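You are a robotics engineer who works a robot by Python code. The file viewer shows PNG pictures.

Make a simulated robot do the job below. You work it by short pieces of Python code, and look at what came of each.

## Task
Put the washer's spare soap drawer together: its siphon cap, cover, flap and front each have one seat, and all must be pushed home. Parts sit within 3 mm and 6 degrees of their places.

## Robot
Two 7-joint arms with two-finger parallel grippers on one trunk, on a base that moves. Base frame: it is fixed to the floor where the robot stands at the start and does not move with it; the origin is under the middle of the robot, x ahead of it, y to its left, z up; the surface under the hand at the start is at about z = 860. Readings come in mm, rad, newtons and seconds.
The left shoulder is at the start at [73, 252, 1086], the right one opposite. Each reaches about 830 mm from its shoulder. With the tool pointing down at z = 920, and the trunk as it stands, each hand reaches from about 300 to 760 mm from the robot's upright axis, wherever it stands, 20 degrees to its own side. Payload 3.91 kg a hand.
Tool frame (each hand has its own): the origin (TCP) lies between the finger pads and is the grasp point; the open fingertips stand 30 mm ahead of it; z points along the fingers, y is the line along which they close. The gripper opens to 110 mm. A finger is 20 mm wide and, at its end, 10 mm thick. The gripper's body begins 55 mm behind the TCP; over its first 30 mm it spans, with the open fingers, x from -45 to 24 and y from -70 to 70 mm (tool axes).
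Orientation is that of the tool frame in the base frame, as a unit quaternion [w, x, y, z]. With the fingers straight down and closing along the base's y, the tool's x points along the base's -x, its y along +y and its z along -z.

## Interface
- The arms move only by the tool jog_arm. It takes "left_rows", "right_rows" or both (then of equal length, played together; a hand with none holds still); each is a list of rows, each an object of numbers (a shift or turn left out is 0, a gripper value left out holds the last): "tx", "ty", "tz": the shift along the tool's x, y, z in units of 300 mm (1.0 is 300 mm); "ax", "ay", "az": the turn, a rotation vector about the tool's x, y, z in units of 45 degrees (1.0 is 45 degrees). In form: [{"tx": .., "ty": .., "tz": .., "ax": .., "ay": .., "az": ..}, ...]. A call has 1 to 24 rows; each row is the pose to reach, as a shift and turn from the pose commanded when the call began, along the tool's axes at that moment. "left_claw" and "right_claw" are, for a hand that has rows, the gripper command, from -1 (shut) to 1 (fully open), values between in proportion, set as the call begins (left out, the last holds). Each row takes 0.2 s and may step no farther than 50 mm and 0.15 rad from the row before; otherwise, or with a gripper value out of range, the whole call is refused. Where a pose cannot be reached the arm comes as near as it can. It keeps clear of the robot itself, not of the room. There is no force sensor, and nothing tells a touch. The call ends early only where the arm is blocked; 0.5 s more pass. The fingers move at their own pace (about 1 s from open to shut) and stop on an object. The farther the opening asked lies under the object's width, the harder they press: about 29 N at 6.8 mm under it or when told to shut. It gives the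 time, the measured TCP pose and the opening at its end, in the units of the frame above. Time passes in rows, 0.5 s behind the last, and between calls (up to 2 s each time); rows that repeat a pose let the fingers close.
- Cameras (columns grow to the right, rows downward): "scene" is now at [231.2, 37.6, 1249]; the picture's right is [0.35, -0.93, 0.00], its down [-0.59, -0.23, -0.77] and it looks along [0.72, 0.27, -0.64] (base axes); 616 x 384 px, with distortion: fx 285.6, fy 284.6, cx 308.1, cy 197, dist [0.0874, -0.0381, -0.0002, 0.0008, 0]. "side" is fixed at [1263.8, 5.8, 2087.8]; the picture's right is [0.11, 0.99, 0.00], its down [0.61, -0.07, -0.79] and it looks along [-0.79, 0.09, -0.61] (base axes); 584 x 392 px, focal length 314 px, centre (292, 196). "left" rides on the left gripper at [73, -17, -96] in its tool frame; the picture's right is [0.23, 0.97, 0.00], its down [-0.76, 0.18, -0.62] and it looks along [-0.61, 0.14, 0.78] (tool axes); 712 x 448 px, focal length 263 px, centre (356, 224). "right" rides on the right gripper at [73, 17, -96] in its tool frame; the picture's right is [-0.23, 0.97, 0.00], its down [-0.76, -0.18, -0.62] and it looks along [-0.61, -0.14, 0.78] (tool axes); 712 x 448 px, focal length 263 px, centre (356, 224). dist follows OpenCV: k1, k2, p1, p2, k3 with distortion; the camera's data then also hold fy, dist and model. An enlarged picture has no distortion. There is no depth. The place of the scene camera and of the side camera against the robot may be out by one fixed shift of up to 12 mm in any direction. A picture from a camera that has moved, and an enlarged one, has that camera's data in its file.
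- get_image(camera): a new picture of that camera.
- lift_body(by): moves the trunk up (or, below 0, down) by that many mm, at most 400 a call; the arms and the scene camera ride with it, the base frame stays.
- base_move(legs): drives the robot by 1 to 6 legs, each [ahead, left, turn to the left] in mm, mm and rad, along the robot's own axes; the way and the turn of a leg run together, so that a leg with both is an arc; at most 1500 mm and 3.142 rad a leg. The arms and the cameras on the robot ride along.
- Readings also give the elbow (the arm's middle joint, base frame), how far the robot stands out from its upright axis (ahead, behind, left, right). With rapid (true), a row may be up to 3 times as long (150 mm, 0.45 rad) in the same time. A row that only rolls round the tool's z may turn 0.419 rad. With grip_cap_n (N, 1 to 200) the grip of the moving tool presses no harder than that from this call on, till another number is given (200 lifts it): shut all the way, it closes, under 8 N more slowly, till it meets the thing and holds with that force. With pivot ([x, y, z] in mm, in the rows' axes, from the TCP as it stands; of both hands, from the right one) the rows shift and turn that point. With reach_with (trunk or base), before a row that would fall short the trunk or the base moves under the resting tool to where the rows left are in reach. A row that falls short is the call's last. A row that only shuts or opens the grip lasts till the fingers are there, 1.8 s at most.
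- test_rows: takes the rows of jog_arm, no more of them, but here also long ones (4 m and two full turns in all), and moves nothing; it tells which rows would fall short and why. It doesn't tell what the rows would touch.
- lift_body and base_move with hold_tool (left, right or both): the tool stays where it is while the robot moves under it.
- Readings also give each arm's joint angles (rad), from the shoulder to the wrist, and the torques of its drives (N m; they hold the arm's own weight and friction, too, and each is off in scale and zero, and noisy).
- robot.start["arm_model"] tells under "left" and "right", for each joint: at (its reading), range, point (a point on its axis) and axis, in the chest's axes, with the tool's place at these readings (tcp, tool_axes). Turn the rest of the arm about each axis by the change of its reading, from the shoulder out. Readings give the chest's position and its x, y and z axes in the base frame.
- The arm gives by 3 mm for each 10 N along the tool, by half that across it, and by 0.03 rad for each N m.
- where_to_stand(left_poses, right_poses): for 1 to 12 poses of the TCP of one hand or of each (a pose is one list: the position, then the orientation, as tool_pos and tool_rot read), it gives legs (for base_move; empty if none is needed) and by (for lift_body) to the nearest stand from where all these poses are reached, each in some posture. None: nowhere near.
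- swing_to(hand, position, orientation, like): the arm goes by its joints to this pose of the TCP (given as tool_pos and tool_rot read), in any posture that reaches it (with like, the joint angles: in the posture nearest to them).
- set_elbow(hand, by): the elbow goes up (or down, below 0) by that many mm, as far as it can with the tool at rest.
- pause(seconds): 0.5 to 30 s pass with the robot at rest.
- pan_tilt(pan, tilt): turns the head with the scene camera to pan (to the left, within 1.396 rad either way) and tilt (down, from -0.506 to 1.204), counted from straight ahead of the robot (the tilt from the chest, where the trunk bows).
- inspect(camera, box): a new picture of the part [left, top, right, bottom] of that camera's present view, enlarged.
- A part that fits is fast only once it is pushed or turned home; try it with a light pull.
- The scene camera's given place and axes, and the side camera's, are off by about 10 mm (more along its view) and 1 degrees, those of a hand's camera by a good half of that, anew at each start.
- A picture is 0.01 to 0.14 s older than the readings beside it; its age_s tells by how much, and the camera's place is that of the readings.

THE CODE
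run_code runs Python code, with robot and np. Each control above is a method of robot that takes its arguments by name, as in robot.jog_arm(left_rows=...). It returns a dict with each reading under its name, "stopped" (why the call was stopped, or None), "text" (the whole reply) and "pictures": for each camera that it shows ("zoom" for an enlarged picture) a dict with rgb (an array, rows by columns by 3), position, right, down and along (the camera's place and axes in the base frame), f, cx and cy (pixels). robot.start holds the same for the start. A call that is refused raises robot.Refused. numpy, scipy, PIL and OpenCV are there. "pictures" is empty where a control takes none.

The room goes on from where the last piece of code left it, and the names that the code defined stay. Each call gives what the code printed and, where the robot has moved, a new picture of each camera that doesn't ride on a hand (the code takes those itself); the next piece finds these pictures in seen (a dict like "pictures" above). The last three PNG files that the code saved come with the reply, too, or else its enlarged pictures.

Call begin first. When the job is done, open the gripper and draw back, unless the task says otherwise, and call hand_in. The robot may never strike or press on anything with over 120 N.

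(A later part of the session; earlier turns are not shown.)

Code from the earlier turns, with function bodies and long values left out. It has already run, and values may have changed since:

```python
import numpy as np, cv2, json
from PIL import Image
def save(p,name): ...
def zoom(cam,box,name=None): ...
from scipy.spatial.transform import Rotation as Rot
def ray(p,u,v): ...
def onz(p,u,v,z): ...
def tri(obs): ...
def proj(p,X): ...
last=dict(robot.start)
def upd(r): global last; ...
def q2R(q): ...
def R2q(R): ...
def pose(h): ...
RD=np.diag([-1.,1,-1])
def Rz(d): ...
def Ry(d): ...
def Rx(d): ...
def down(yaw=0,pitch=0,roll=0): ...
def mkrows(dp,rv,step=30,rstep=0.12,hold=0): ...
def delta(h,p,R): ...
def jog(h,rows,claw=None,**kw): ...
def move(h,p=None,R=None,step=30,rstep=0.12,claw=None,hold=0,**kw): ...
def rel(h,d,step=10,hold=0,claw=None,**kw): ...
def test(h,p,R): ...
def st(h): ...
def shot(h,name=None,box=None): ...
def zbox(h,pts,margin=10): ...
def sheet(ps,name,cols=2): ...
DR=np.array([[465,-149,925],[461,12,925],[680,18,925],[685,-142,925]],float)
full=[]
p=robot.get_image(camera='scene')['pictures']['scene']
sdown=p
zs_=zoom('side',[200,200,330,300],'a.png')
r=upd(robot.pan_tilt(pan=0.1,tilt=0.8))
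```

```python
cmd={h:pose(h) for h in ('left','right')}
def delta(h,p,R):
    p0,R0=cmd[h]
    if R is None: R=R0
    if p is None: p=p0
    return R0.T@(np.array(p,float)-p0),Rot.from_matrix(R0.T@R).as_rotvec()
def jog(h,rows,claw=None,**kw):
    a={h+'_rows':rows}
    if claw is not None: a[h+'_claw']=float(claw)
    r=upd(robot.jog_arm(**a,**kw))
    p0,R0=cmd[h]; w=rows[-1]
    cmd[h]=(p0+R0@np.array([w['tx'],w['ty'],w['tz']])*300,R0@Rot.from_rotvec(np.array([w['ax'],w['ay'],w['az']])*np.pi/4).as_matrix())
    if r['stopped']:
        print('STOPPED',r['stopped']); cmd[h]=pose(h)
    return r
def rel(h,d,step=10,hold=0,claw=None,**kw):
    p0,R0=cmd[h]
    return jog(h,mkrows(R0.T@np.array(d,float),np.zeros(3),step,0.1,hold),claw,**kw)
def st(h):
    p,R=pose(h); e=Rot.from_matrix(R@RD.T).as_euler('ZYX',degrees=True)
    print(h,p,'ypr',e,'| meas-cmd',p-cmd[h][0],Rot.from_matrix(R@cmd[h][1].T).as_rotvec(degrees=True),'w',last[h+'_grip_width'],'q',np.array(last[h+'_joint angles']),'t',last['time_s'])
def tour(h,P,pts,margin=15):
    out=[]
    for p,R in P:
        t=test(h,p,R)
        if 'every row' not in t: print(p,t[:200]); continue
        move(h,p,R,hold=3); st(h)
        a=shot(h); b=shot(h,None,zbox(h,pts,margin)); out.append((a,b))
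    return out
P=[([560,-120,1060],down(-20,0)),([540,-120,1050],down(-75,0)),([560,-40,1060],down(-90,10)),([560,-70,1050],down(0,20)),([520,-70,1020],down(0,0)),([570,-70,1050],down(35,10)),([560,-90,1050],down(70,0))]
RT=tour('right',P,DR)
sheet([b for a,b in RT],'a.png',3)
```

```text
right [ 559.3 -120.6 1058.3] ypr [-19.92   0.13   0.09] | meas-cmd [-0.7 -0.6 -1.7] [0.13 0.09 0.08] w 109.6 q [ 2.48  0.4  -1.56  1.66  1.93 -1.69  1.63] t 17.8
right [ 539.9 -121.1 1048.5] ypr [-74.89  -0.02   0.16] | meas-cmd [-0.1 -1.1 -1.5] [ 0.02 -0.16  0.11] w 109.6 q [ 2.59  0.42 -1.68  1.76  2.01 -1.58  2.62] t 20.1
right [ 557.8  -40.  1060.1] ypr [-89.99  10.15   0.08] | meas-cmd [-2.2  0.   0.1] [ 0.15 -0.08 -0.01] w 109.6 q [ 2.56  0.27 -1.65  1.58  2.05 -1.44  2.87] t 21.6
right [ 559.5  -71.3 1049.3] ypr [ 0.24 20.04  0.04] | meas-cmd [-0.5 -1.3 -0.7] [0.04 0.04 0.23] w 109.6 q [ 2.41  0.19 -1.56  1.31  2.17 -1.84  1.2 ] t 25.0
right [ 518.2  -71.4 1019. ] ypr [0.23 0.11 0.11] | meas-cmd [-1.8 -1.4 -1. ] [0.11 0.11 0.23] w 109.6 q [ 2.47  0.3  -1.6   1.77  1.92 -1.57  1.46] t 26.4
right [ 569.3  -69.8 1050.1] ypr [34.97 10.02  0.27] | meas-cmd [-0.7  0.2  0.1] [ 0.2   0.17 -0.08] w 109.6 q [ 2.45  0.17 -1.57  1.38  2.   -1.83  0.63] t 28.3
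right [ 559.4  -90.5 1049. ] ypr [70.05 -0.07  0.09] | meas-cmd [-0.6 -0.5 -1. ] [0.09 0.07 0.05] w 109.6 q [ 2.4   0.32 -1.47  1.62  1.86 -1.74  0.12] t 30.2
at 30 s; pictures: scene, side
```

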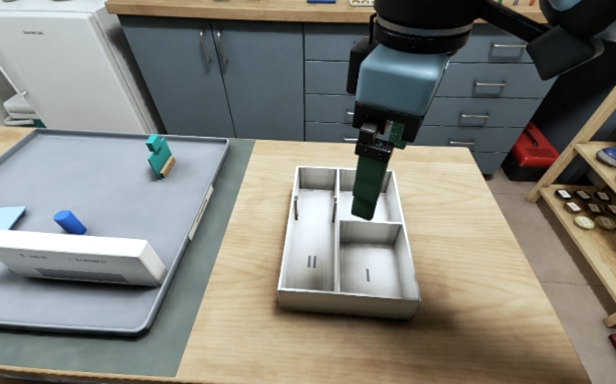

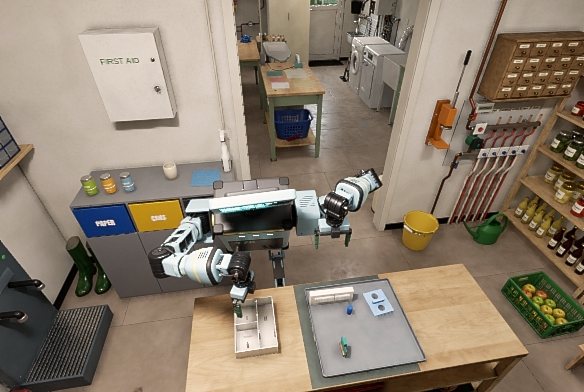

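View /workdir/runs/start0/a.png

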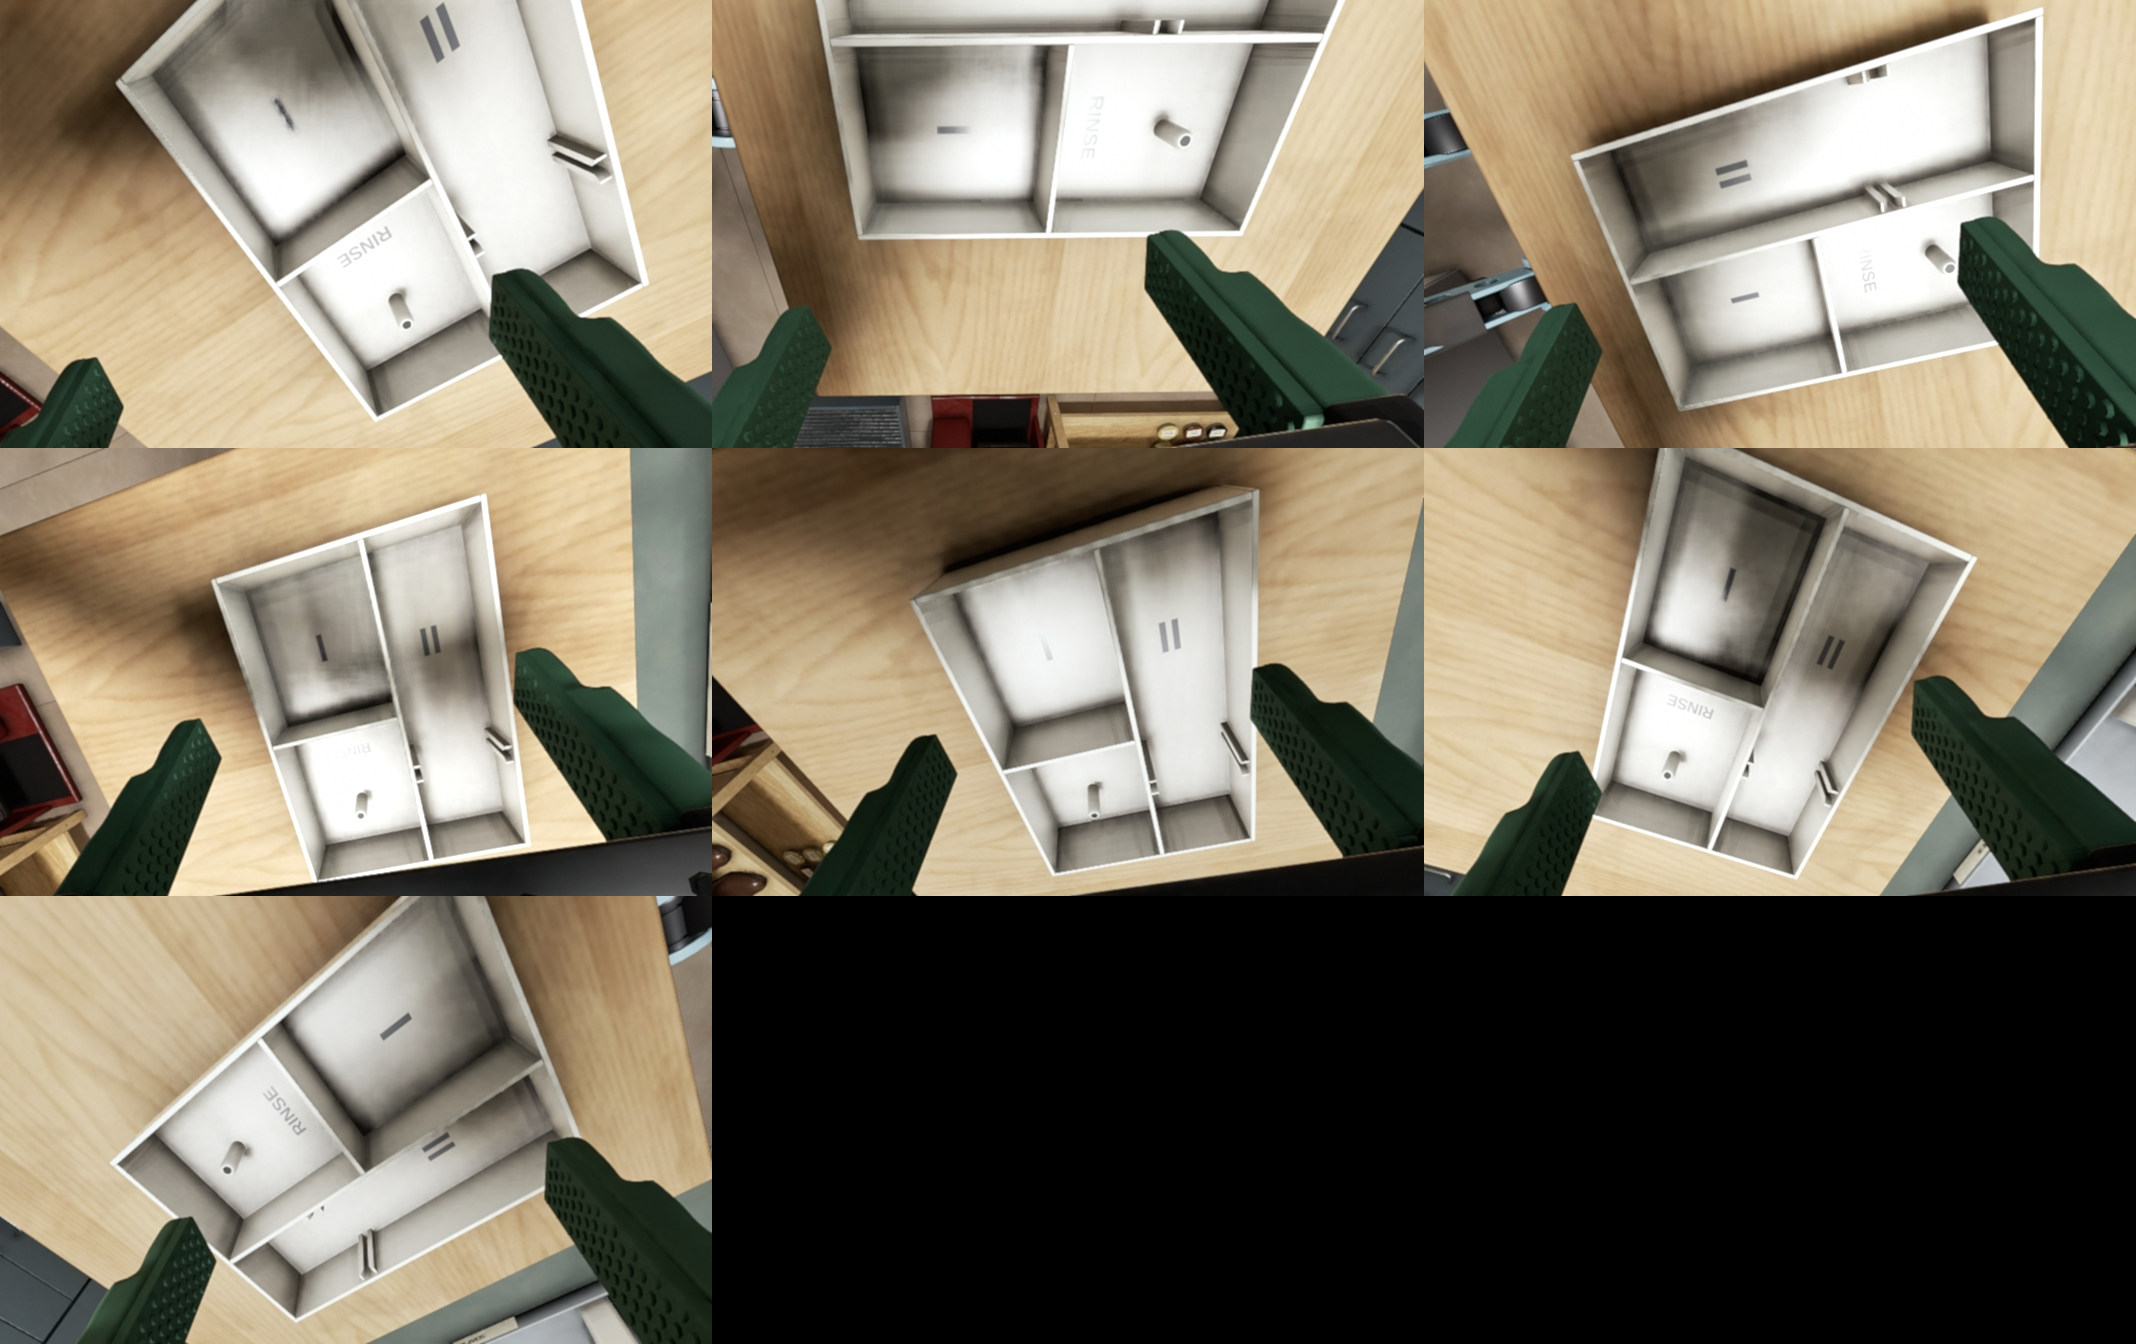

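```python
move('right',[500,-330,1100],down(0)); st('right')
P=[([500,120,1100],down(0,0)),([560,0,1060],down(20,0)),([540,0,1050],down(-60,0)),([560,-50,1060],down(-90,10)),([560,-50,1050],down(0,20)),([520,-50,1020],down(0,0)),([560,-60,1050],down(45,10)),([560,-70,1050],down(85,0))]
LT=tour('left',P,DR)
sheet([b for a,b in LT[:4]],'a.png',2)
sheet([b for a,b in LT[4:]],'b.png',2)
```

```text
right [ 500.5 -330.9 1099.4] ypr [ 0.23 -0.    0.11] | meas-cmd [ 0.5 -0.9 -0.6] [ 0.11 -0.    0.23] w 109.6 q [ 2.6   1.   -1.52  1.97  2.01 -1.89  1.04] t 32.9
left [ 498.   119.5 1100.4] ypr [-0.11 -0.23  0.  ] | meas-cmd [-2.  -0.5  0.4] [ 0.   -0.23 -0.11] w 110.3 q [-0.13  2.49  1.12  1.94  2.27 -1.49  1.1 ] t 34.9
[560, 0, 1060] left hand would fall short: row 2, 3, 4 (row 2: joint 2 at its end (1 is at the shoulder); short by 19.0 mm and 0.035 rad; another posture of the arm reaches the last pose; with reach_with the robot l
[540, 0, 1050] left hand would fall short: row 4, 5, 6, 7, 8 (row 4: joint 2 at its end (1 is at the shoulder); short by 15.0 mm and 0.105 rad; another posture of the arm reaches the last pose; with reach_with the r
[560, -50, 1060] left hand would fall short: row 3, 4, 5, 6, 7, 8, 9, 10, 11, 12 (row 3: joint 2 at its end (1 is at the shoulder); short by 5.0 mm and 0.035 rad; another posture of the arm reaches the last pose; with
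[560, -50, 1050] left hand would fall short: row 2, 3, 4, 5 (row 2: joint 2 at its end (1 is at the shoulder); short by 31.0 mm and 0.052 rad; another posture of the arm reaches the last pose; with reach_with the robo
[520, -50, 1020] left hand would fall short: row 2, 3, 4, 5 (row 2: joint 2 at its end (1 is at the shoulder); short by 19.0 mm and 0.0 rad; another posture of the arm reaches the last pose; with reach_with the robot 
[560, -60, 1050] left hand would fall short: row 2, 3, 4, 5, 6 (row 2: joint 2 at its end (1 is at the shoulder); short by 14.0 mm and 0.052 rad; another posture of the arm reaches the last pose; with reach_with the r
[560, -70, 1050] left hand would fall short: row 3, 4, 5, 6, 7, 8, 9, 10, 11 (row 3: joint 2 at its end (1 is at the shoulder); short by 6.0 mm and 0.035 rad; another posture of the arm reaches the last pose; with rea
Traceback (most recent call last):
  File "code13", line 6, in <module>
    sheet([b for a,b in LT[4:]],'b.png',2)
    ~~~~~^^^^^^^^^^^^^^^^^^^^^^^^^^^^^^^^^
  File "code8", line 10, in sheet
    H=max(i.shape[0] for i in ims);W=max(i.shape[1] for i in ims)
ValueError: max() iterable argument is empty
at 35 s; pictures: scene, side, a.png
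```

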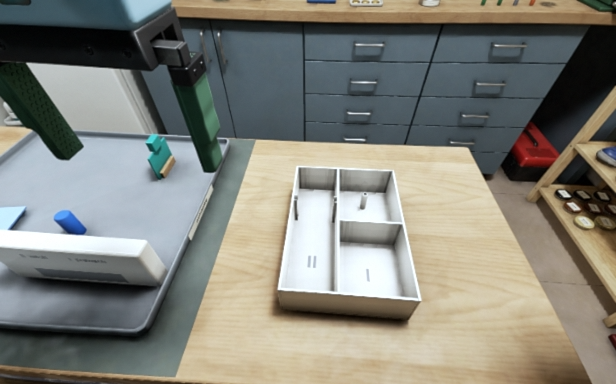

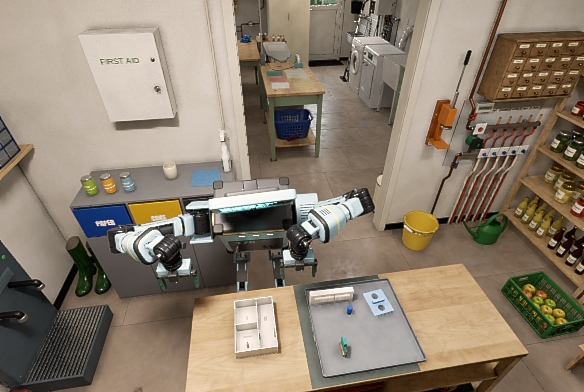

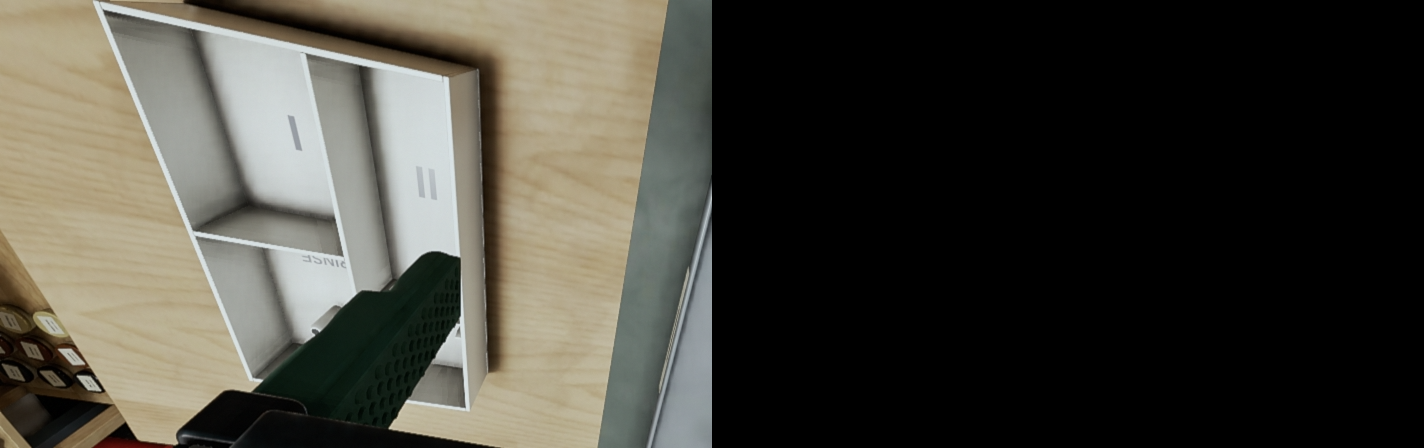

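```python
move('left',[500,220,1150],down(0)); st('left')
try:
    r=upd(robot.swing_to(hand='left',position=[520,200,1130],orientation=R2q(down(0)),like=[2.55,0.8,-1.5,1.8,1.95,-1.85,1.1])); print(r['text'])
    cmd['left']=(np.array([520,200,1130.]),down(0)) if not r['stopped'] else pose('left')
except robot.Refused as e: print('refused',e)
st('left')
```

```text
left [ 498.8  218.6 1152.1] ypr [-0.11 -0.23 -0.11] | meas-cmd [-1.2 -1.4  2.1] [-0.11 -0.23 -0.11] w 110.3 q [-0.02  2.28  1.09  1.86  2.25 -1.72  0.89] t 36.1
time_s: 42.8
left_tool_pos: [519.6, 199.3, 1130.0]
left_tool_rot: [0.002, 0.001, 1.0, -0.001]
left_grip_width: 110.3
left_joint angles: [2.63, 0.867, -1.503, 1.84, 2.039, -1.911, 1.066]
left_joint torques: [13.54, -2.61, 8.18, -2.05, -0.05, -0.1, 0.0]
left_elbow: [360.3, 435.7, 1205.5]
right_tool_pos: [500.4, -330.5, 1099.5]
right_tool_rot: [0.0, -0.002, 1.0, 0.001]
right_grip_width: 109.6
right_joint angles: [2.627, 1.0, -1.55, 1.965, 2.019, -1.873, 1.031]
right_joint torques: [11.47, -3.84, 6.27, -2.19, -0.06, 0.11, 0.04]
right_elbow: [327.9, -564.7, 1183.9]
trunk travel left (down, up): [-347.0, 167.0]
robot x, y, heading: [81.9, -49.5, 0.001]
stands out: [491.0, 307.0, 555.0, 583.0]
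chest position: [134.7, -49.2, 1093.3]
chest axes: [[0.858, -0.0015, -0.5136], [0.0018, 1.0, 0.0], [0.5136, -0.0009, 0.858]]
head pan, tilt: [0.101, 0.798]
left [ 519.6  199.3 1130. ] ypr [-0.11 -0.23 -0.11] | meas-cmd [-0.4 -0.7  0. ] [-0.11 -0.23 -0.11] w 110.3 q [ 2.63  0.87 -1.5   1.84  2.04 -1.91  1.07] t 42.8
at 43 s; pictures: scene, side
```

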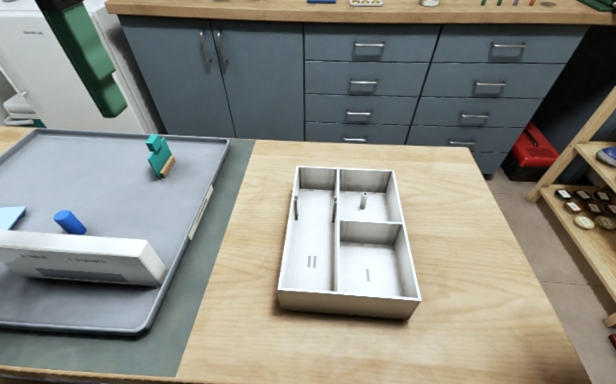

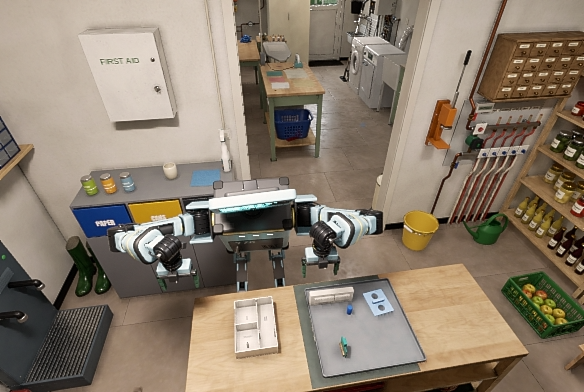

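```python
P=[([560,0,1060],down(20,0)),([540,0,1050],down(-60,0)),([560,-50,1060],down(-90,10)),([560,-50,1050],down(0,20)),([520,-50,1020],down(0,0)),([560,-60,1050],down(45,10)),([560,-70,1050],down(85,0)),([630,-70,1020],down(0,0))]
LT2=tour('left',P,DR)
sheet([b for a,b in LT2[:4]],'a.png',2)
sheet([b for a,b in LT2[4:]],'b.png',2)
```

```text
left [ 561.7   -1.2 1060.9] ypr [20.04  0.02 -0.11] | meas-cmd [ 1.7 -1.2  0.9] [-0.11 -0.02  0.04] w 110.3 q [ 2.52  0.34 -1.61  1.62  1.97 -1.65  1.64] t 45.2
left [ 539.9   -0.9 1051.2] ypr [-60.16   0.14  -0.21] | meas-cmd [-0.1 -0.9  1.2] [ 0.02  0.26 -0.16] w 110.3 q [ 2.41  0.36 -1.47  1.72  1.89 -1.73  0.34] t 48.3
left [ 560.   -51.2 1060.8] ypr [-89.9    9.98   0.25] | meas-cmd [ 0.  -1.2  0.8] [-0.02 -0.25  0.06] w 110.3 q [ 2.51  0.1  -1.59  1.43  1.92 -1.82 -0.24] t 50.1
left [ 560.2  -49.3 1049.9] ypr [ 0.04 19.81  0.24] | meas-cmd [ 0.2  0.7 -0.1] [ 0.23 -0.19 -0.04] w 110.3 q [ 2.52  0.12 -1.76  1.25  2.32 -1.73  1.12] t 53.5
left [ 520.4  -50.1 1018.9] ypr [ 0.   -0.11  0.  ] | meas-cmd [ 0.4 -0.1 -1.1] [ 0.   -0.11 -0.  ] w 110.3 q [ 2.65  0.22 -1.81  1.72  2.08 -1.4   1.4 ] t 55.0
left [ 560.1  -58.9 1051.2] ypr [44.98 10.13 -0.16] | meas-cmd [0.1 1.1 1.2] [-0.2  -0.02  0.01] w 110.3 q [ 2.63  0.2  -1.82  1.47  2.26 -1.44  1.96] t 57.0
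left [ 561.9  -70.2 1049. ] ypr [85.22  0.01  0.16] | meas-cmd [ 1.9 -0.2 -1. ] [0.01 0.16 0.22] w 110.3 q [ 2.73  0.1  -1.91  1.47  2.22 -1.42  2.7 ] t 58.9
left [ 629.3  -70.3 1019.6] ypr [-0.11  0.11 -0.11] | meas-cmd [-0.7 -0.3 -0.4] [-0.11  0.11 -0.11] w 110.3 q [ 2.48  0.06 -1.76  1.19  1.98 -1.56  1.09] t 62.2
at 62 s; pictures: scene, side, a.png, b.png
```

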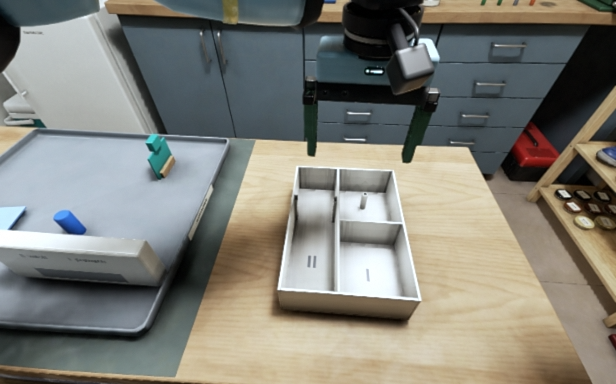

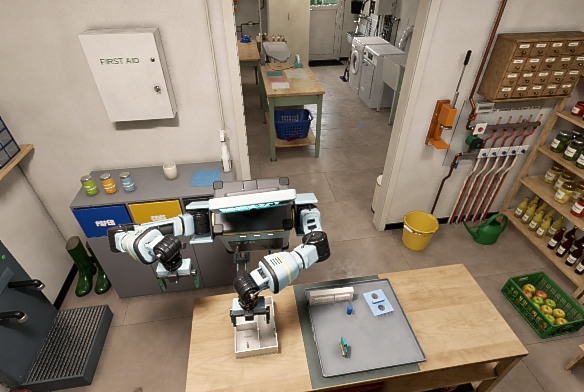

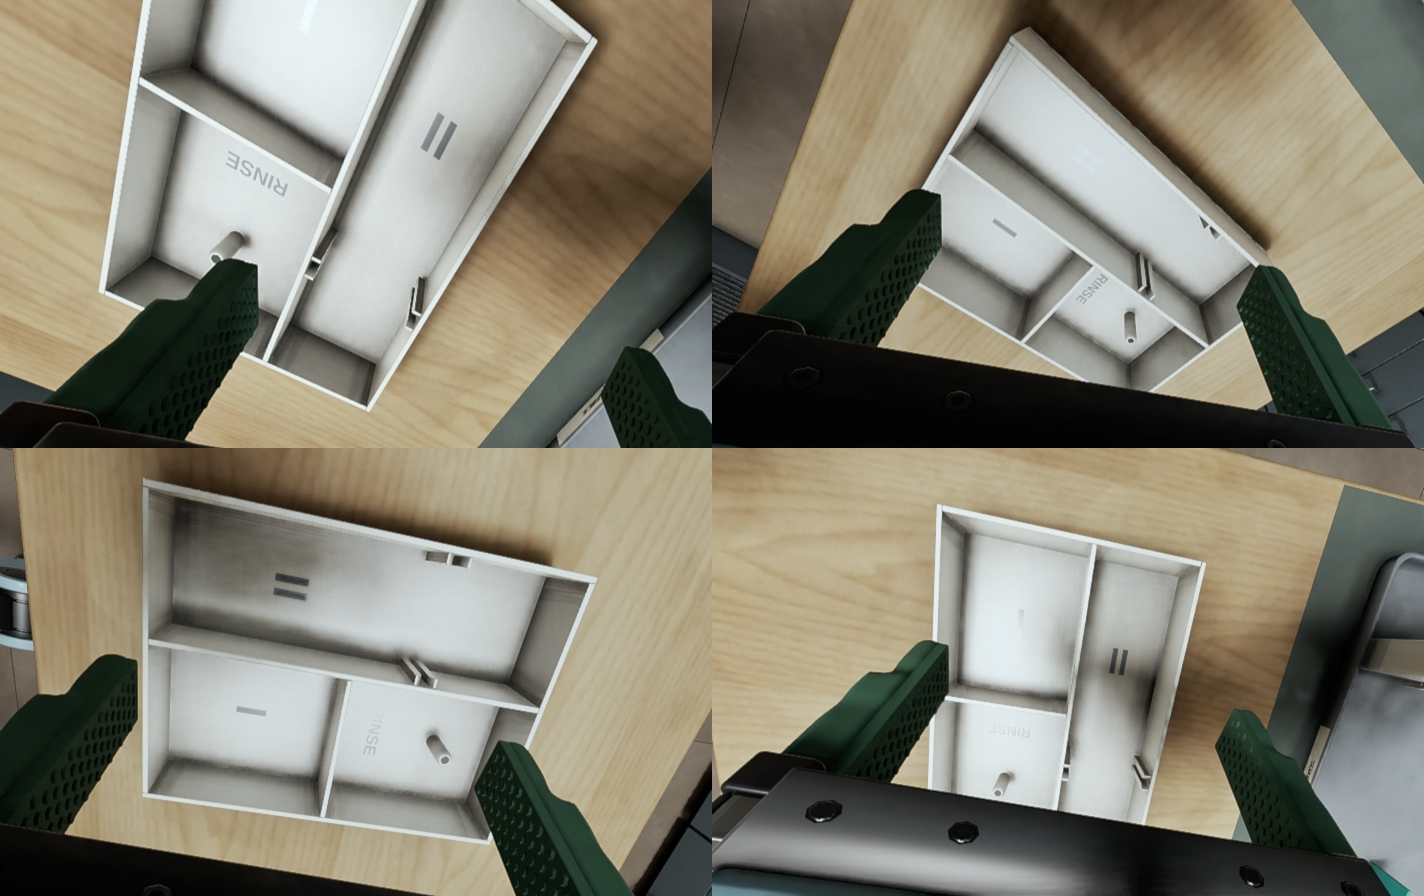

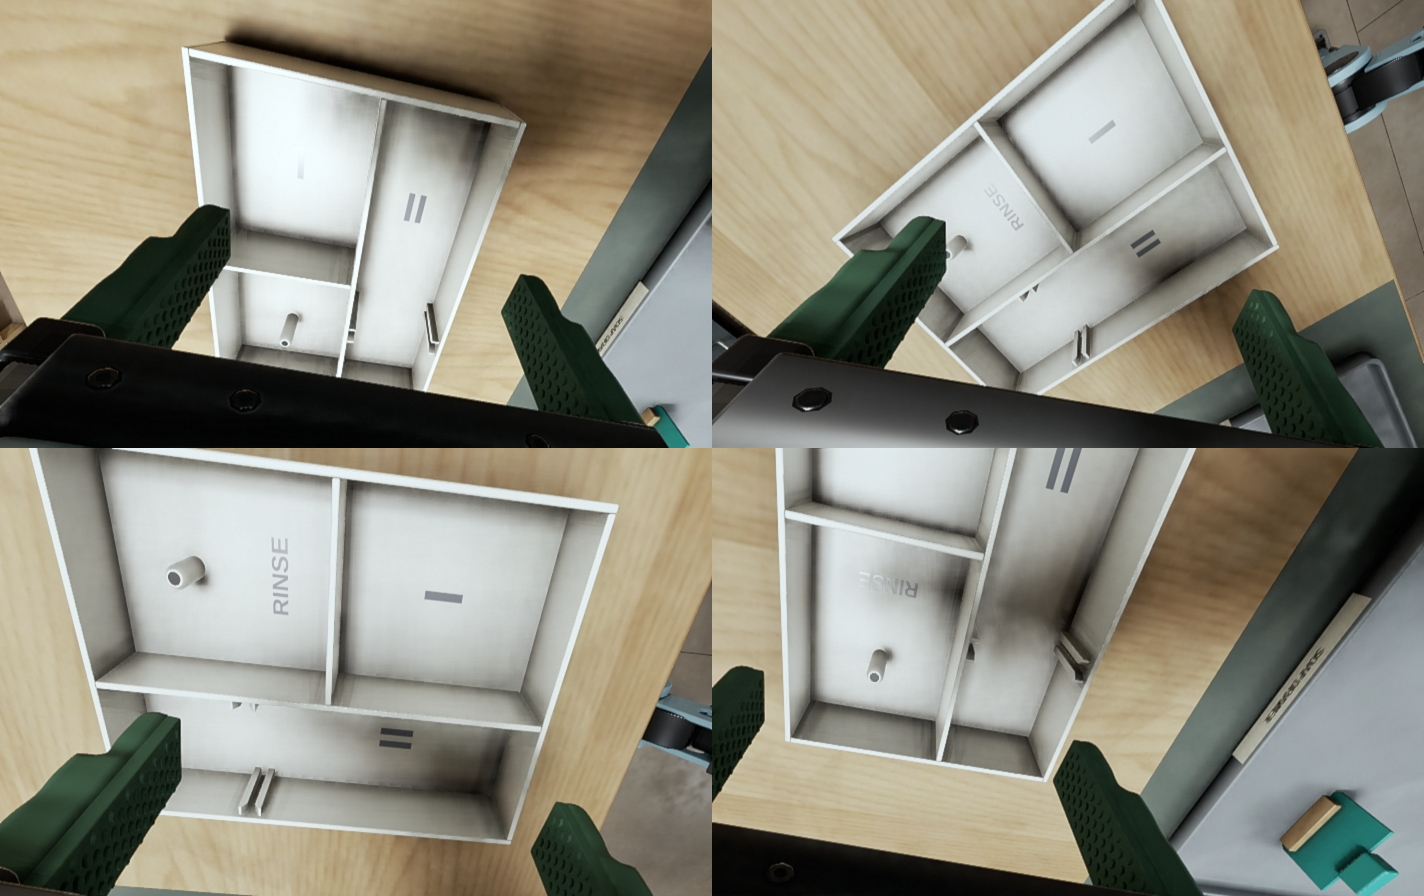

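```python
from scipy.optimize import least_squares
from scipy import ndimage as ndi
obsR=[dict(A=(116,81),D=(376,421),C=(648,284),T=(406,324)),dict(A=(146,240),D=(532,236),T=(472,141)),dict(B=(147,156),C=(619,8),A=(256,411),T=(525,268)),
dict(A=(212,132),B=(486,46),C=(530,398),D=(316,434),T=(361,366)),dict(A=(199,152),B=(547,42),C=(542,392),D=(343,427),T=(382,367)),dict(B=(553,110),C=(373,431),T=(243,327)),dict(D=(110,267),C=(296,425),T=(227,274))]
obsL=[dict(B=(597,40),C=(369,411),D=(99,292),T=(216,257)),dict(B=(298,38),T=(419,339)),dict(B=(143,31),C=(597,131),A=(143,348),D=(489,395),T=(444,312)),dict(A=(225,57),B=(493,115),T=(287,344)),
dict(A=(182,47),B=(525,123),T=(285,343)),dict(D=(120,239),B=(567,247)),dict(A=(618,58),B=(511,396),T=(174,130)),dict(D=(73,293),C=(335,333),T=(162,229))]
views=[(b,o) for (a,b),o in zip(RT,obsR)]+[(b,o) for (a,b),o in zip(LT2,obsL)]
CAL={'left':np.zeros(6),'right':np.zeros(6)}
def camR(p):
    M=np.stack([p['right'],p['down'],p['along']],1); U,_,Vt=np.linalg.svd(M); return U@Vt
def cor(p,c=None,v=None):
    if c is None: c=CAL[p['hand']]
    if '_R' not in p: p['_R']=camR(p)
    R=p['_R']; o=p['position']+R@c[:3]; R=R@Rot.from_rotvec(np.radians(c[3:6])).as_matrix()
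    if v is None: v=p.get('v')
    if v is not None:
        Q=Rot.from_rotvec(np.radians(v[3:])).as_matrix(); o=p['tp']+Q@(o-p['tp'])+v[:3]; R=Q@R
    return dict(rgb=p['rgb'],position=o,right=R[:,0],down=R[:,1],along=R[:,2],f=p['f'],cx=p['cx'],cy=p['cy'])
names='ABCDT'
X0=np.array([[467,-149,921],[461,10,924],[677,18,926],[685,-140,924],[644,-96,906]],float)
def res(x):
    c={'left':x[:6],'right':x[6:12]}; X=x[12:27].reshape(5,3); V=x[27:].reshape(-1,6)
    out=[x[:12]/np.array([5,5,5,.6,.6,.6]*2),(V/np.array([.7,.7,.7,.12,.12,.12])).ravel()]
    for (p,o),v in zip(views,V):
        q=cor(p,c[p['hand']],v)
        for k,uv in o.items(): out.append((proj(q,X[names.index(k)])[0]-uv)/1.0)
    return np.concatenate(out)
x0=np.concatenate([np.zeros(12),X0.ravel(),np.zeros(6*len(views))])
s=least_squares(res,x0,loss='soft_l1')
x=s.x; print(x[:6],x[6:12]); X=x[12:27].reshape(5,3); print(X); print(x[27:].reshape(-1,6))
print('rms px',np.sqrt(np.mean(s.fun[12+6*len(views):]**2)))
sd=np.sqrt(np.diag(np.linalg.inv(s.jac.T@s.jac))); print(sd[:27])
print([np.linalg.norm(X[i]-X[(i+1)%4]) for i in range(4)])
CAL['left']=x[:6].copy();CAL['right']=x[6:12].copy(); XB=X.copy(); VB=x[27:].reshape(-1,6).copy()
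```

```text
[ 2.44  4.88 -6.22 -0.42  0.08  0.21] [-3.07 -4.15  6.9  -0.39  0.05  0.23]
[[ 477.84 -145.17  915.22]
 [ 471.49   12.    915.28]
 [ 688.64   20.74  915.21]
 [ 695.24 -136.39  914.89]
 [ 653.6   -93.16  896.32]]
[[ 0.23 -0.08  0.41  0.02 -0.03  0.04]
 [-0.55  0.15 -0.8   0.02  0.06 -0.04]
 [ 0.11 -0.58 -0.24 -0.04 -0.02 -0.01]
 [-0.01 -0.13 -0.09 -0.03 -0.02  0.  ]
 [-0.13  0.34  0.29  0.01  0.01  0.08]
 [-0.26  0.08 -0.03  0.01  0.03 -0.03]
 [ 0.08 -0.28  0.1  -0.   -0.01 -0.04]
 [ 0.16  0.02 -0.67  0.02  0.01  0.03]
 [ 0.16  0.11 -0.03 -0.   -0.02 -0.07]
 [-0.18 -0.1  -0.18 -0.02  0.01  0.11]
 [-0.59 -0.27  0.72 -0.03  0.03 -0.01]
 [-0.03  0.02  0.2  -0.    0.01 -0.02]
 [ 0.44  0.58  0.07  0.03 -0.03  0.02]
 [ 0.24 -0.44  0.19 -0.04 -0.02 -0.04]
 [ 0.15  0.74 -0.1   0.04 -0.   -0.01]]
rms px 0.4987797430481623
[1.33 1.61 1.81 0.25 0.27 0.27 1.38 1.5  1.77 0.23 0.29 0.27 0.75 0.79 2.2  0.69 0.68 2.15 1.11 0.91 2.39 1.33 0.95 2.42 0.78 0.62 2.26]
[np.float64(157.29357725841564), np.float64(217.32585626052844), np.float64(157.26730140576686), np.float64(217.58080911089112)]
at 62 s; pictures: none, as the robot has not moved
```

```python
def chan(p,kind):
    key='_c'+kind
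    if key not in p:
        a=p['rgb'].astype(float)
        if kind=='g': c=a.mean(2)
        elif kind=='b': c=a[...,2]
        elif kind=='rb': c=(a[...,2]-a[...,0])
        elif kind=='gr': c=(a[...,1]-a[...,0])
        p[key]=ndi.gaussian_filter(c,0.7)
    return p[key]
def fmask(p):
    if '_m' not in p:
        a=p['rgb'].astype(int)
        m=((a.max(2)<95)&(a[...,1]>=a[...,0]-2))|(a.max(2)<35)|((a[...,1]>a[...,0]+20)&(a[...,1]>a[...,2]+8))
        p['_m']=ndi.binary_dilation(ndi.binary_opening(m,iterations=2),iterations=6)
    return p['_m']
def samp(c,uv): return ndi.map_coordinates(c,[uv[...,1]-.5,uv[...,0]-.5],order=1,mode='nearest')
def findedge(p,q,P0,P1,side,kind='g',sign=0,rng=3,n=25,thr=5,mask=True,trim=.08):
    # side: 3D direction; sign +1: channel grows toward side
    t=np.linspace(trim,1-trim,n)[:,None]; P=P0+(P1-P0)*t
    uv=proj(q,P); d=proj(q,P+(P1-P0)*1e-3)-uv; d/=np.linalg.norm(d,axis=1)[:,None]
    nr=np.stack([-d[:,1],d[:,0]],1); sg=np.sign(((proj(q,P+np.array(side)*.1)-uv)*nr).sum(1)); nr*=sg[:,None]
    c=chan(p,kind); H,W=c.shape; ss=np.arange(-rng,rng+.01,.25); out=[]
    for i in range(n):
        u=uv[i]
        if not(6<u[0]<W-6 and 6<u[1]<H-6): continue
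        if mask and fmask(p)[int(u[1]),int(u[0])]: continue
        pts=u+ss[:,None,None]*nr[i]+np.arange(-2,3)[None,:,None]*d[i]
        g=(samp(c,pts+.5*nr[i])-samp(c,pts-.5*nr[i])).mean(1)
        g=g*sign if sign else abs(g)
        k=g.argmax()
        if g[k]<thr or k in(0,len(g)-1): continue
        lo=k;hi=k
        while lo>0 and g[lo-1]>.7*g[k]: lo-=1
        while hi<len(g)-1 and g[hi+1]>.7*g[k]: hi+=1
        w=g[lo:hi+1]-.7*g[k]
        out.append(u+nr[i]*(ss[lo:hi+1]@w/w.sum()))
    return np.array(out).reshape(-1,2)
def linedist(q,P0,P1,uv):
    n=np.cross(P0-q['position'],P1-q['position']); a,b,c=n@q['right'],n@q['down'],n@q['along']
    return (a*(uv[:,0]-q['cx'])+b*(uv[:,1]-q['cy'])+c*q['f'])/np.hypot(a,b)
# drawer frame: origin centre of rim, x toward far end
def dW(g,P): return np.array(P,float)@Rz(g[3]).T+g[:3]
def dedges(g):
    L,W,t,yd,xd=g[4:9]; l=L/2; w=W/2
    E=[]
    def add(a,b,side,kind,sign): E.append((dW(g,a+[0]),dW(g,b+[0]),Rz(g[3])@np.array(side+[0.]),kind,sign))
    add([-l,-w],[l,-w],[0,-1],'b',-1); add([-l,w],[l,w],[0,1],'b',-1); add([-l,-w],[-l,w],[-1,0],'b',-1); add([l,-w],[l,w],[1,0],'b',-1)
    add([-l+t,-w+t],[l-t,-w+t],[0,1],'g',-1); add([-l+t,w-t],[l-t,w-t],[0,-1],'g',-1); add([-l+t,-w+t],[-l+t,w-t],[1,0],'g',-1); add([l-t,-w+t],[l-t,w-t],[-1,0],'g',-1)
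    add([-l+t,yd+t/2],[l-t,yd+t/2],[0,1],'g',-1); add([-l+t,yd-t/2],[l-t,yd-t/2],[0,-1],'g',-1)
    add([xd+t/2,-w+t],[xd+t/2,yd-t/2],[1,0],'g',-1); add([xd-t/2,-w+t],[xd-t/2,yd-t/2],[-1,0],'g',-1)
    return E
G=np.array([*XB[:4].mean(0),2.3,217.4,157.3,3,0,0.])
for (p,o),v in zip(views,VB): p['v']=v
def toD(X,g=None):
    g=G if g is None else g
    return (np.array(X)-g[:3])@Rz(g[3])
print(toD(onz(cor(views[10][0]),384,97,G[2])),toD(onz(cor(views[10][0]),237,251,G[2])),toD(onz(cor(views[13][0]),338,31,G[2])),toD(onz(cor(views[13][0]),328,255,G[2])),toD(XB[4]))
```

```text
[-105.58   11.49    0.  ] [ -1.44 -67.75   0.  ] [ -2.35 -75.72   0.  ] [-1.77  7.81  0.  ] [ 69.   -33.75 -18.83]
at 62 s; pictures: none, as the robot has not moved
```

```python
G[7]=10.5;G[8]=-2
VP=[p for p,o in views]
def fitall(VP,G,rng,fixcal=False):
    data=[]
    for p in VP:
        q=cor(p); data.append([findedge(p,q,a,b,sd,k,sg,rng=rng,thr=6) for a,b,sd,k,sg in dedges(G)])
    def res(x):
        c={'left':x[:6],'right':x[6:12]}; g=x[12:21]; V=x[21:].reshape(-1,6); E=dedges(g)
        out=[x[:12]/np.array([5,5,5,.6,.6,.6]*2),(V/np.array([.5,.5,.5,.08,.08,.08])).ravel()]
        for p,d,v in zip(VP,data,V):
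            q=cor(p,c[p['hand']],v)
            for e,uv in zip(E,d):
                if len(uv):
                    r=linedist(q,e[0],e[1],uv)/0.35
                    out.append(np.sign(r)*np.sqrt(np.log1p(r*r))*.45)
        return np.concatenate(out)
    x0=np.concatenate([CAL['left'],CAL['right'],G]+[p.get('v',np.zeros(6)) for p in VP])
    s=least_squares(res,x0,max_nfev=15); x=s.x
    CAL['left']=x[:6].copy();CAL['right']=x[6:12].copy()
    for p,v in zip(VP,x[21:].reshape(-1,6)): p['v']=v.copy()
    sd=np.sqrt(np.diag(np.linalg.inv(s.jac.T@s.jac)))
    print(x[:6],x[6:12],x[12:21]); print('sd',sd[:21],'n',len(s.fun),'med',np.median(abs(s.fun[12+6*len(VP):])))
    return x[12:21].copy()
for rng in (4,2.5,1.5): G=fitall(VP,G,rng)
print(np.array([p['v'] for p in VP]))
def draw(p,segs,q=None,col=(255,0,0),sc=2,im=None):
    q=cor(p) if q is None else q
    if im is None: im=cv2.resize(p['rgb'],None,fx=sc,fy=sc,interpolation=cv2.INTER_CUBIC)
    for e in segs:
        if min((np.array(e[:2])-q['position'])@q['along'])<5: continue
        uv=(proj(q,np.array(e[:2]))*sc-.5)*16
        if abs(uv).max()>1e6: continue
        cv2.line(im,tuple(int(a) for a in uv[0]),tuple(int(a) for a in uv[1]),col,1,cv2.LINE_AA,4)
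    return im
Image.fromarray(draw(VP[13],dedges(G))).save('a.png')
Image.fromarray(draw(VP[3],dedges(G))).save('b.png')
```

```text
[ 3.23  5.11 -7.06 -0.39 -0.02  0.  ] [-3.75 -3.42  6.23 -0.27  0.22  0.21] [583.46 -62.05 914.95   2.43 218.78 159.17   2.84  10.45  -1.44]
sd [0.38 0.68 0.98 0.06 0.1  0.14 0.38 0.66 0.98 0.06 0.11 0.14 0.2  0.19 1.17 0.16 0.74 0.53 0.02 0.05 0.04] n 3384 med 0.2088056486167969
[ 3.23  5.13 -7.13 -0.39 -0.02  0.  ] [-3.73 -3.4   6.16 -0.27  0.22  0.2 ] [583.46 -62.05 914.96   2.43 218.83 159.21   2.84  10.44  -1.43]
sd [0.38 0.67 0.98 0.06 0.1  0.13 0.38 0.66 0.98 0.06 0.11 0.14 0.2  0.19 1.17 0.16 0.74 0.53 0.02 0.05 0.04] n 3359 med 0.20518533953979817
[ 3.2   5.15 -7.2  -0.4  -0.01  0.  ] [-3.72 -3.38  6.1  -0.27  0.22  0.2 ] [583.47 -62.05 914.97   2.43 218.88 159.24   2.84  10.45  -1.43]
sd [0.37 0.67 0.98 0.06 0.1  0.13 0.38 0.66 0.98 0.05 0.11 0.14 0.2  0.19 1.17 0.16 0.74 0.53 0.02 0.05 0.04] n 3348 med 0.2022722392739582
[[ 0.16 -0.12  0.72  0.01 -0.01 -0.01]
 [-0.68 -0.19 -0.39 -0.02  0.05 -0.04]
 [ 0.26 -0.41 -0.41 -0.01  0.    0.03]
 [-0.11  0.01 -0.51  0.01 -0.03 -0.03]
 [-0.28  0.71  0.14  0.03  0.01  0.08]
 [-0.11  0.11  0.1   0.02  0.02 -0.03]
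 [ 0.24 -0.53  0.21 -0.03 -0.02 -0.01]
 [ 0.02  0.27 -1.11  0.04  0.01  0.  ]
 [ 0.21 -0.25 -1.21  0.03  0.02 -0.07]
 [-0.15 -0.08 -0.43  0.02 -0.01  0.04]
 [-0.49 -0.29  0.87 -0.01  0.03  0.07]
 [-0.21 -0.13  0.21 -0.01 -0.01 -0.  ]
 [ 0.59  0.61  0.05  0.07 -0.05 -0.02]
 [ 0.52 -0.53  1.07 -0.03 -0.04 -0.04]
 [ 0.03  0.83  0.67  0.04 -0.03  0.02]]
at 62 s; pictures: a.png, b.png
```

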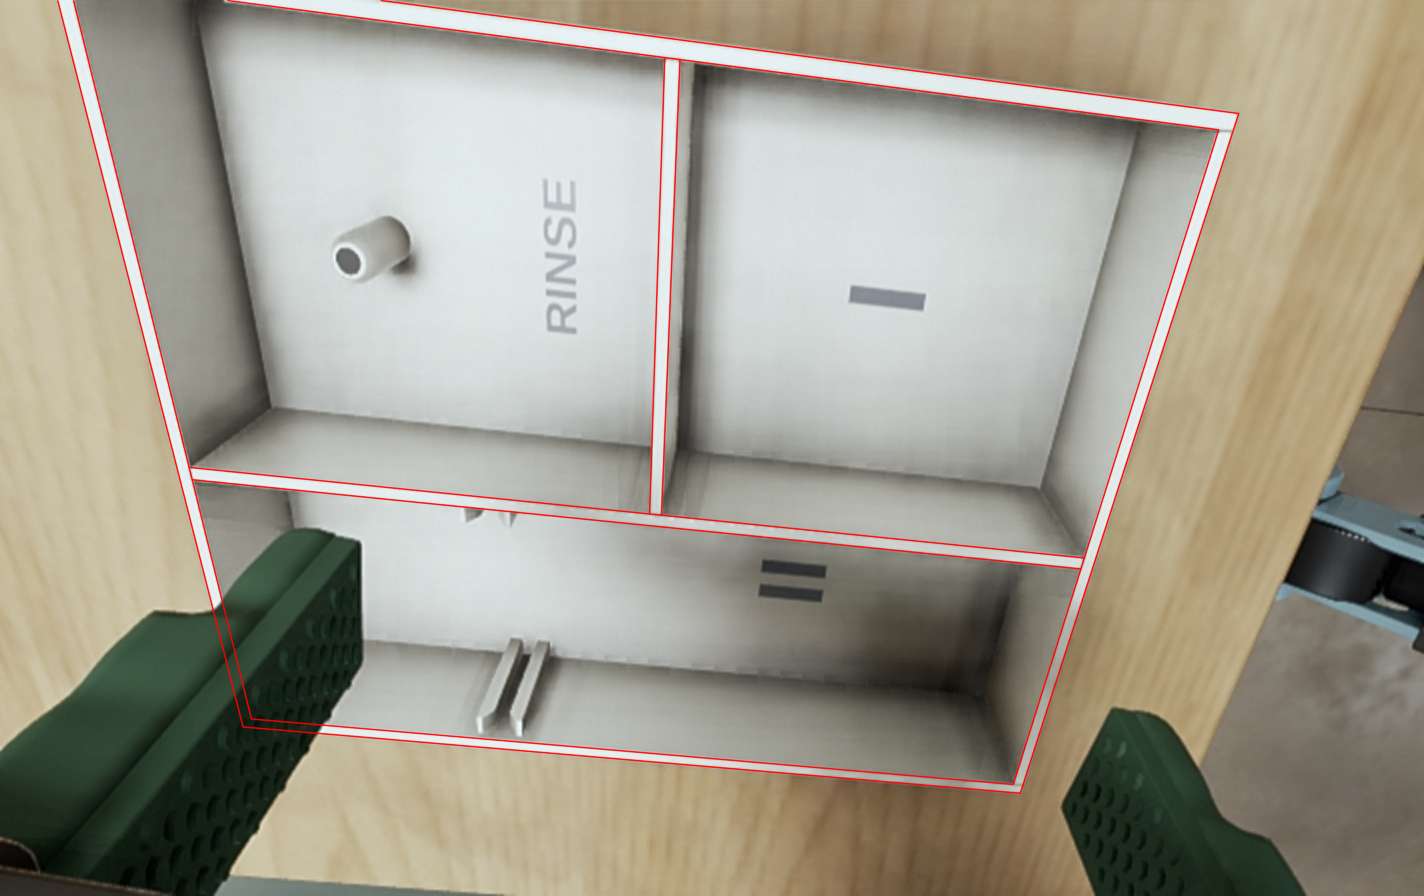

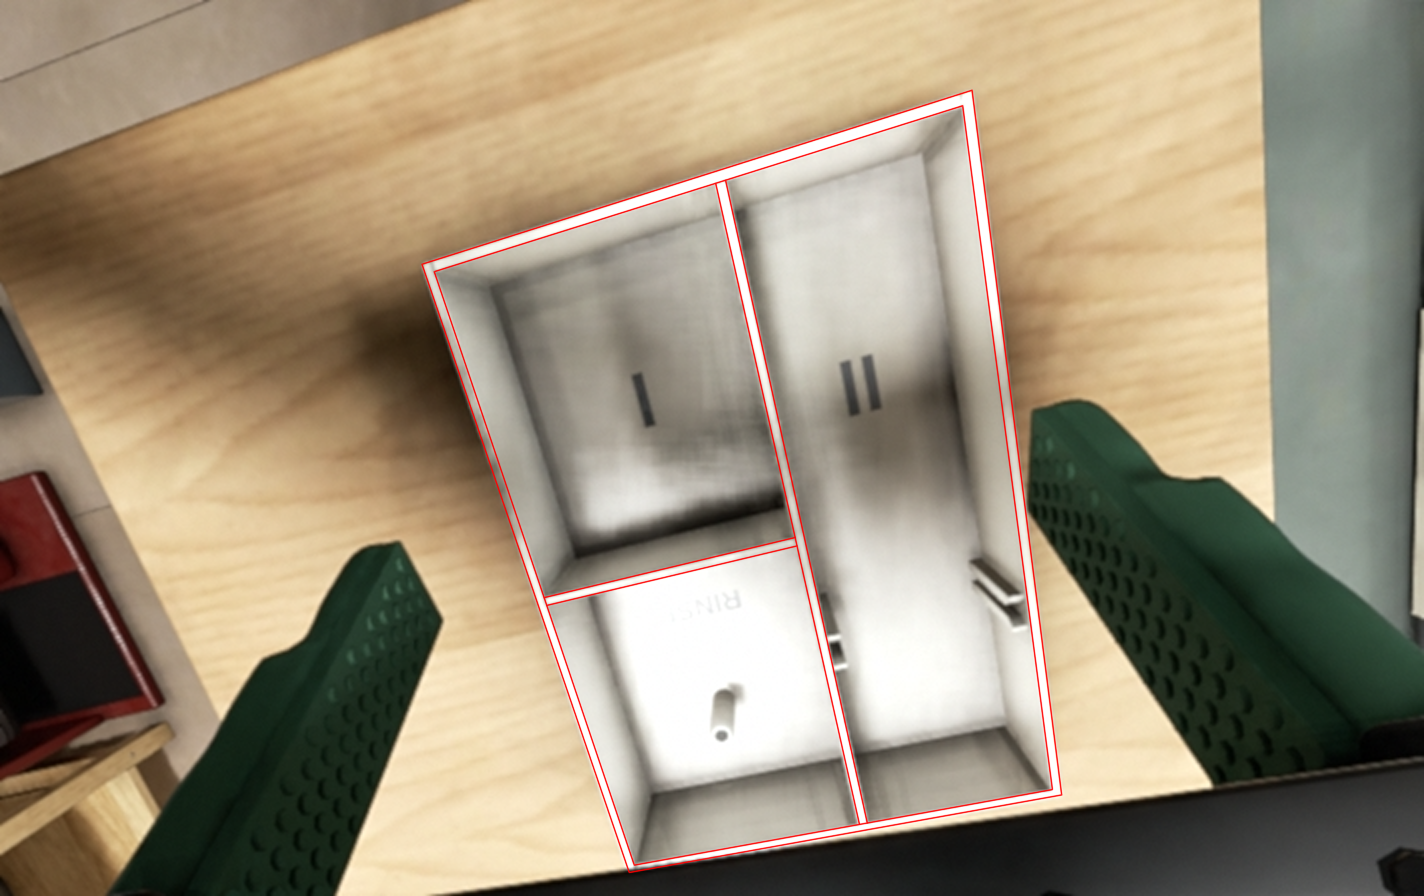

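```python
def look(h,X,half,name=None):
    p=robot.get_image(camera=h)['pictures'][h]; p['hand']=h
    q=cor(p); uv=proj(q,X)[0]; d=(np.array(X)-q['position'])@q['along']; r=max(half*q['f']/d,37.4)
    rx=r*712/448
    cx=np.clip(uv[0],rx,712-rx); cy=np.clip(uv[1],r,448-r)
    return shot(h,name,[round(cx-rx),round(cy-r),round(cx+rx),round(cy+r)])
def register(p,rngs=(5,2.5,1.5),verbose=True,E=None,prior=(.8,.1)):
    E=dedges(G) if E is None else E
    v=p.get('v',np.zeros(6))
    for rng in rngs:
        q=cor(p,None,v); data=[findedge(p,q,a,b,sd,k,sg,rng=rng,thr=6,n=40) for a,b,sd,k,sg in E]
        def res(v):
            q=cor(p,None,v); out=[v/np.array([prior[0]]*3+[prior[1]]*3)]
            for e,uv in zip(E,data):
                if len(uv):
                    r=linedist(q,e[0],e[1],uv)/(0.25*rng); out.append(np.sign(r)*np.sqrt(np.log1p(r*r))*.45)
            return np.concatenate(out)
        s=least_squares(res,v); v=s.x
    p['v']=v
    if verbose: print('reg',v,[len(d) for d in data],'med %.2f'%np.median(abs(s.fun[6:])))
    return v
def grid(ps,name,cols=2): sheet(ps,name,cols)
v0=VP[-1]['v']
t1=look('left',dW(G,[69,-33.7,-30]),25); g1=look('left',dW(G,[50,14,-15]),25); g2=look('left',dW(G,[50,74,-15]),25)
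for p in (t1,g1,g2): p['v']=v0
f1=shot('left',None,[190,125,310,200]); f2=shot('left',None,[400,165,520,240])
grid([t1,g1,g2],'a.png'); grid([f1,f2],'b.png')
```

```text
at 62 s; pictures: a.png, b.png
```

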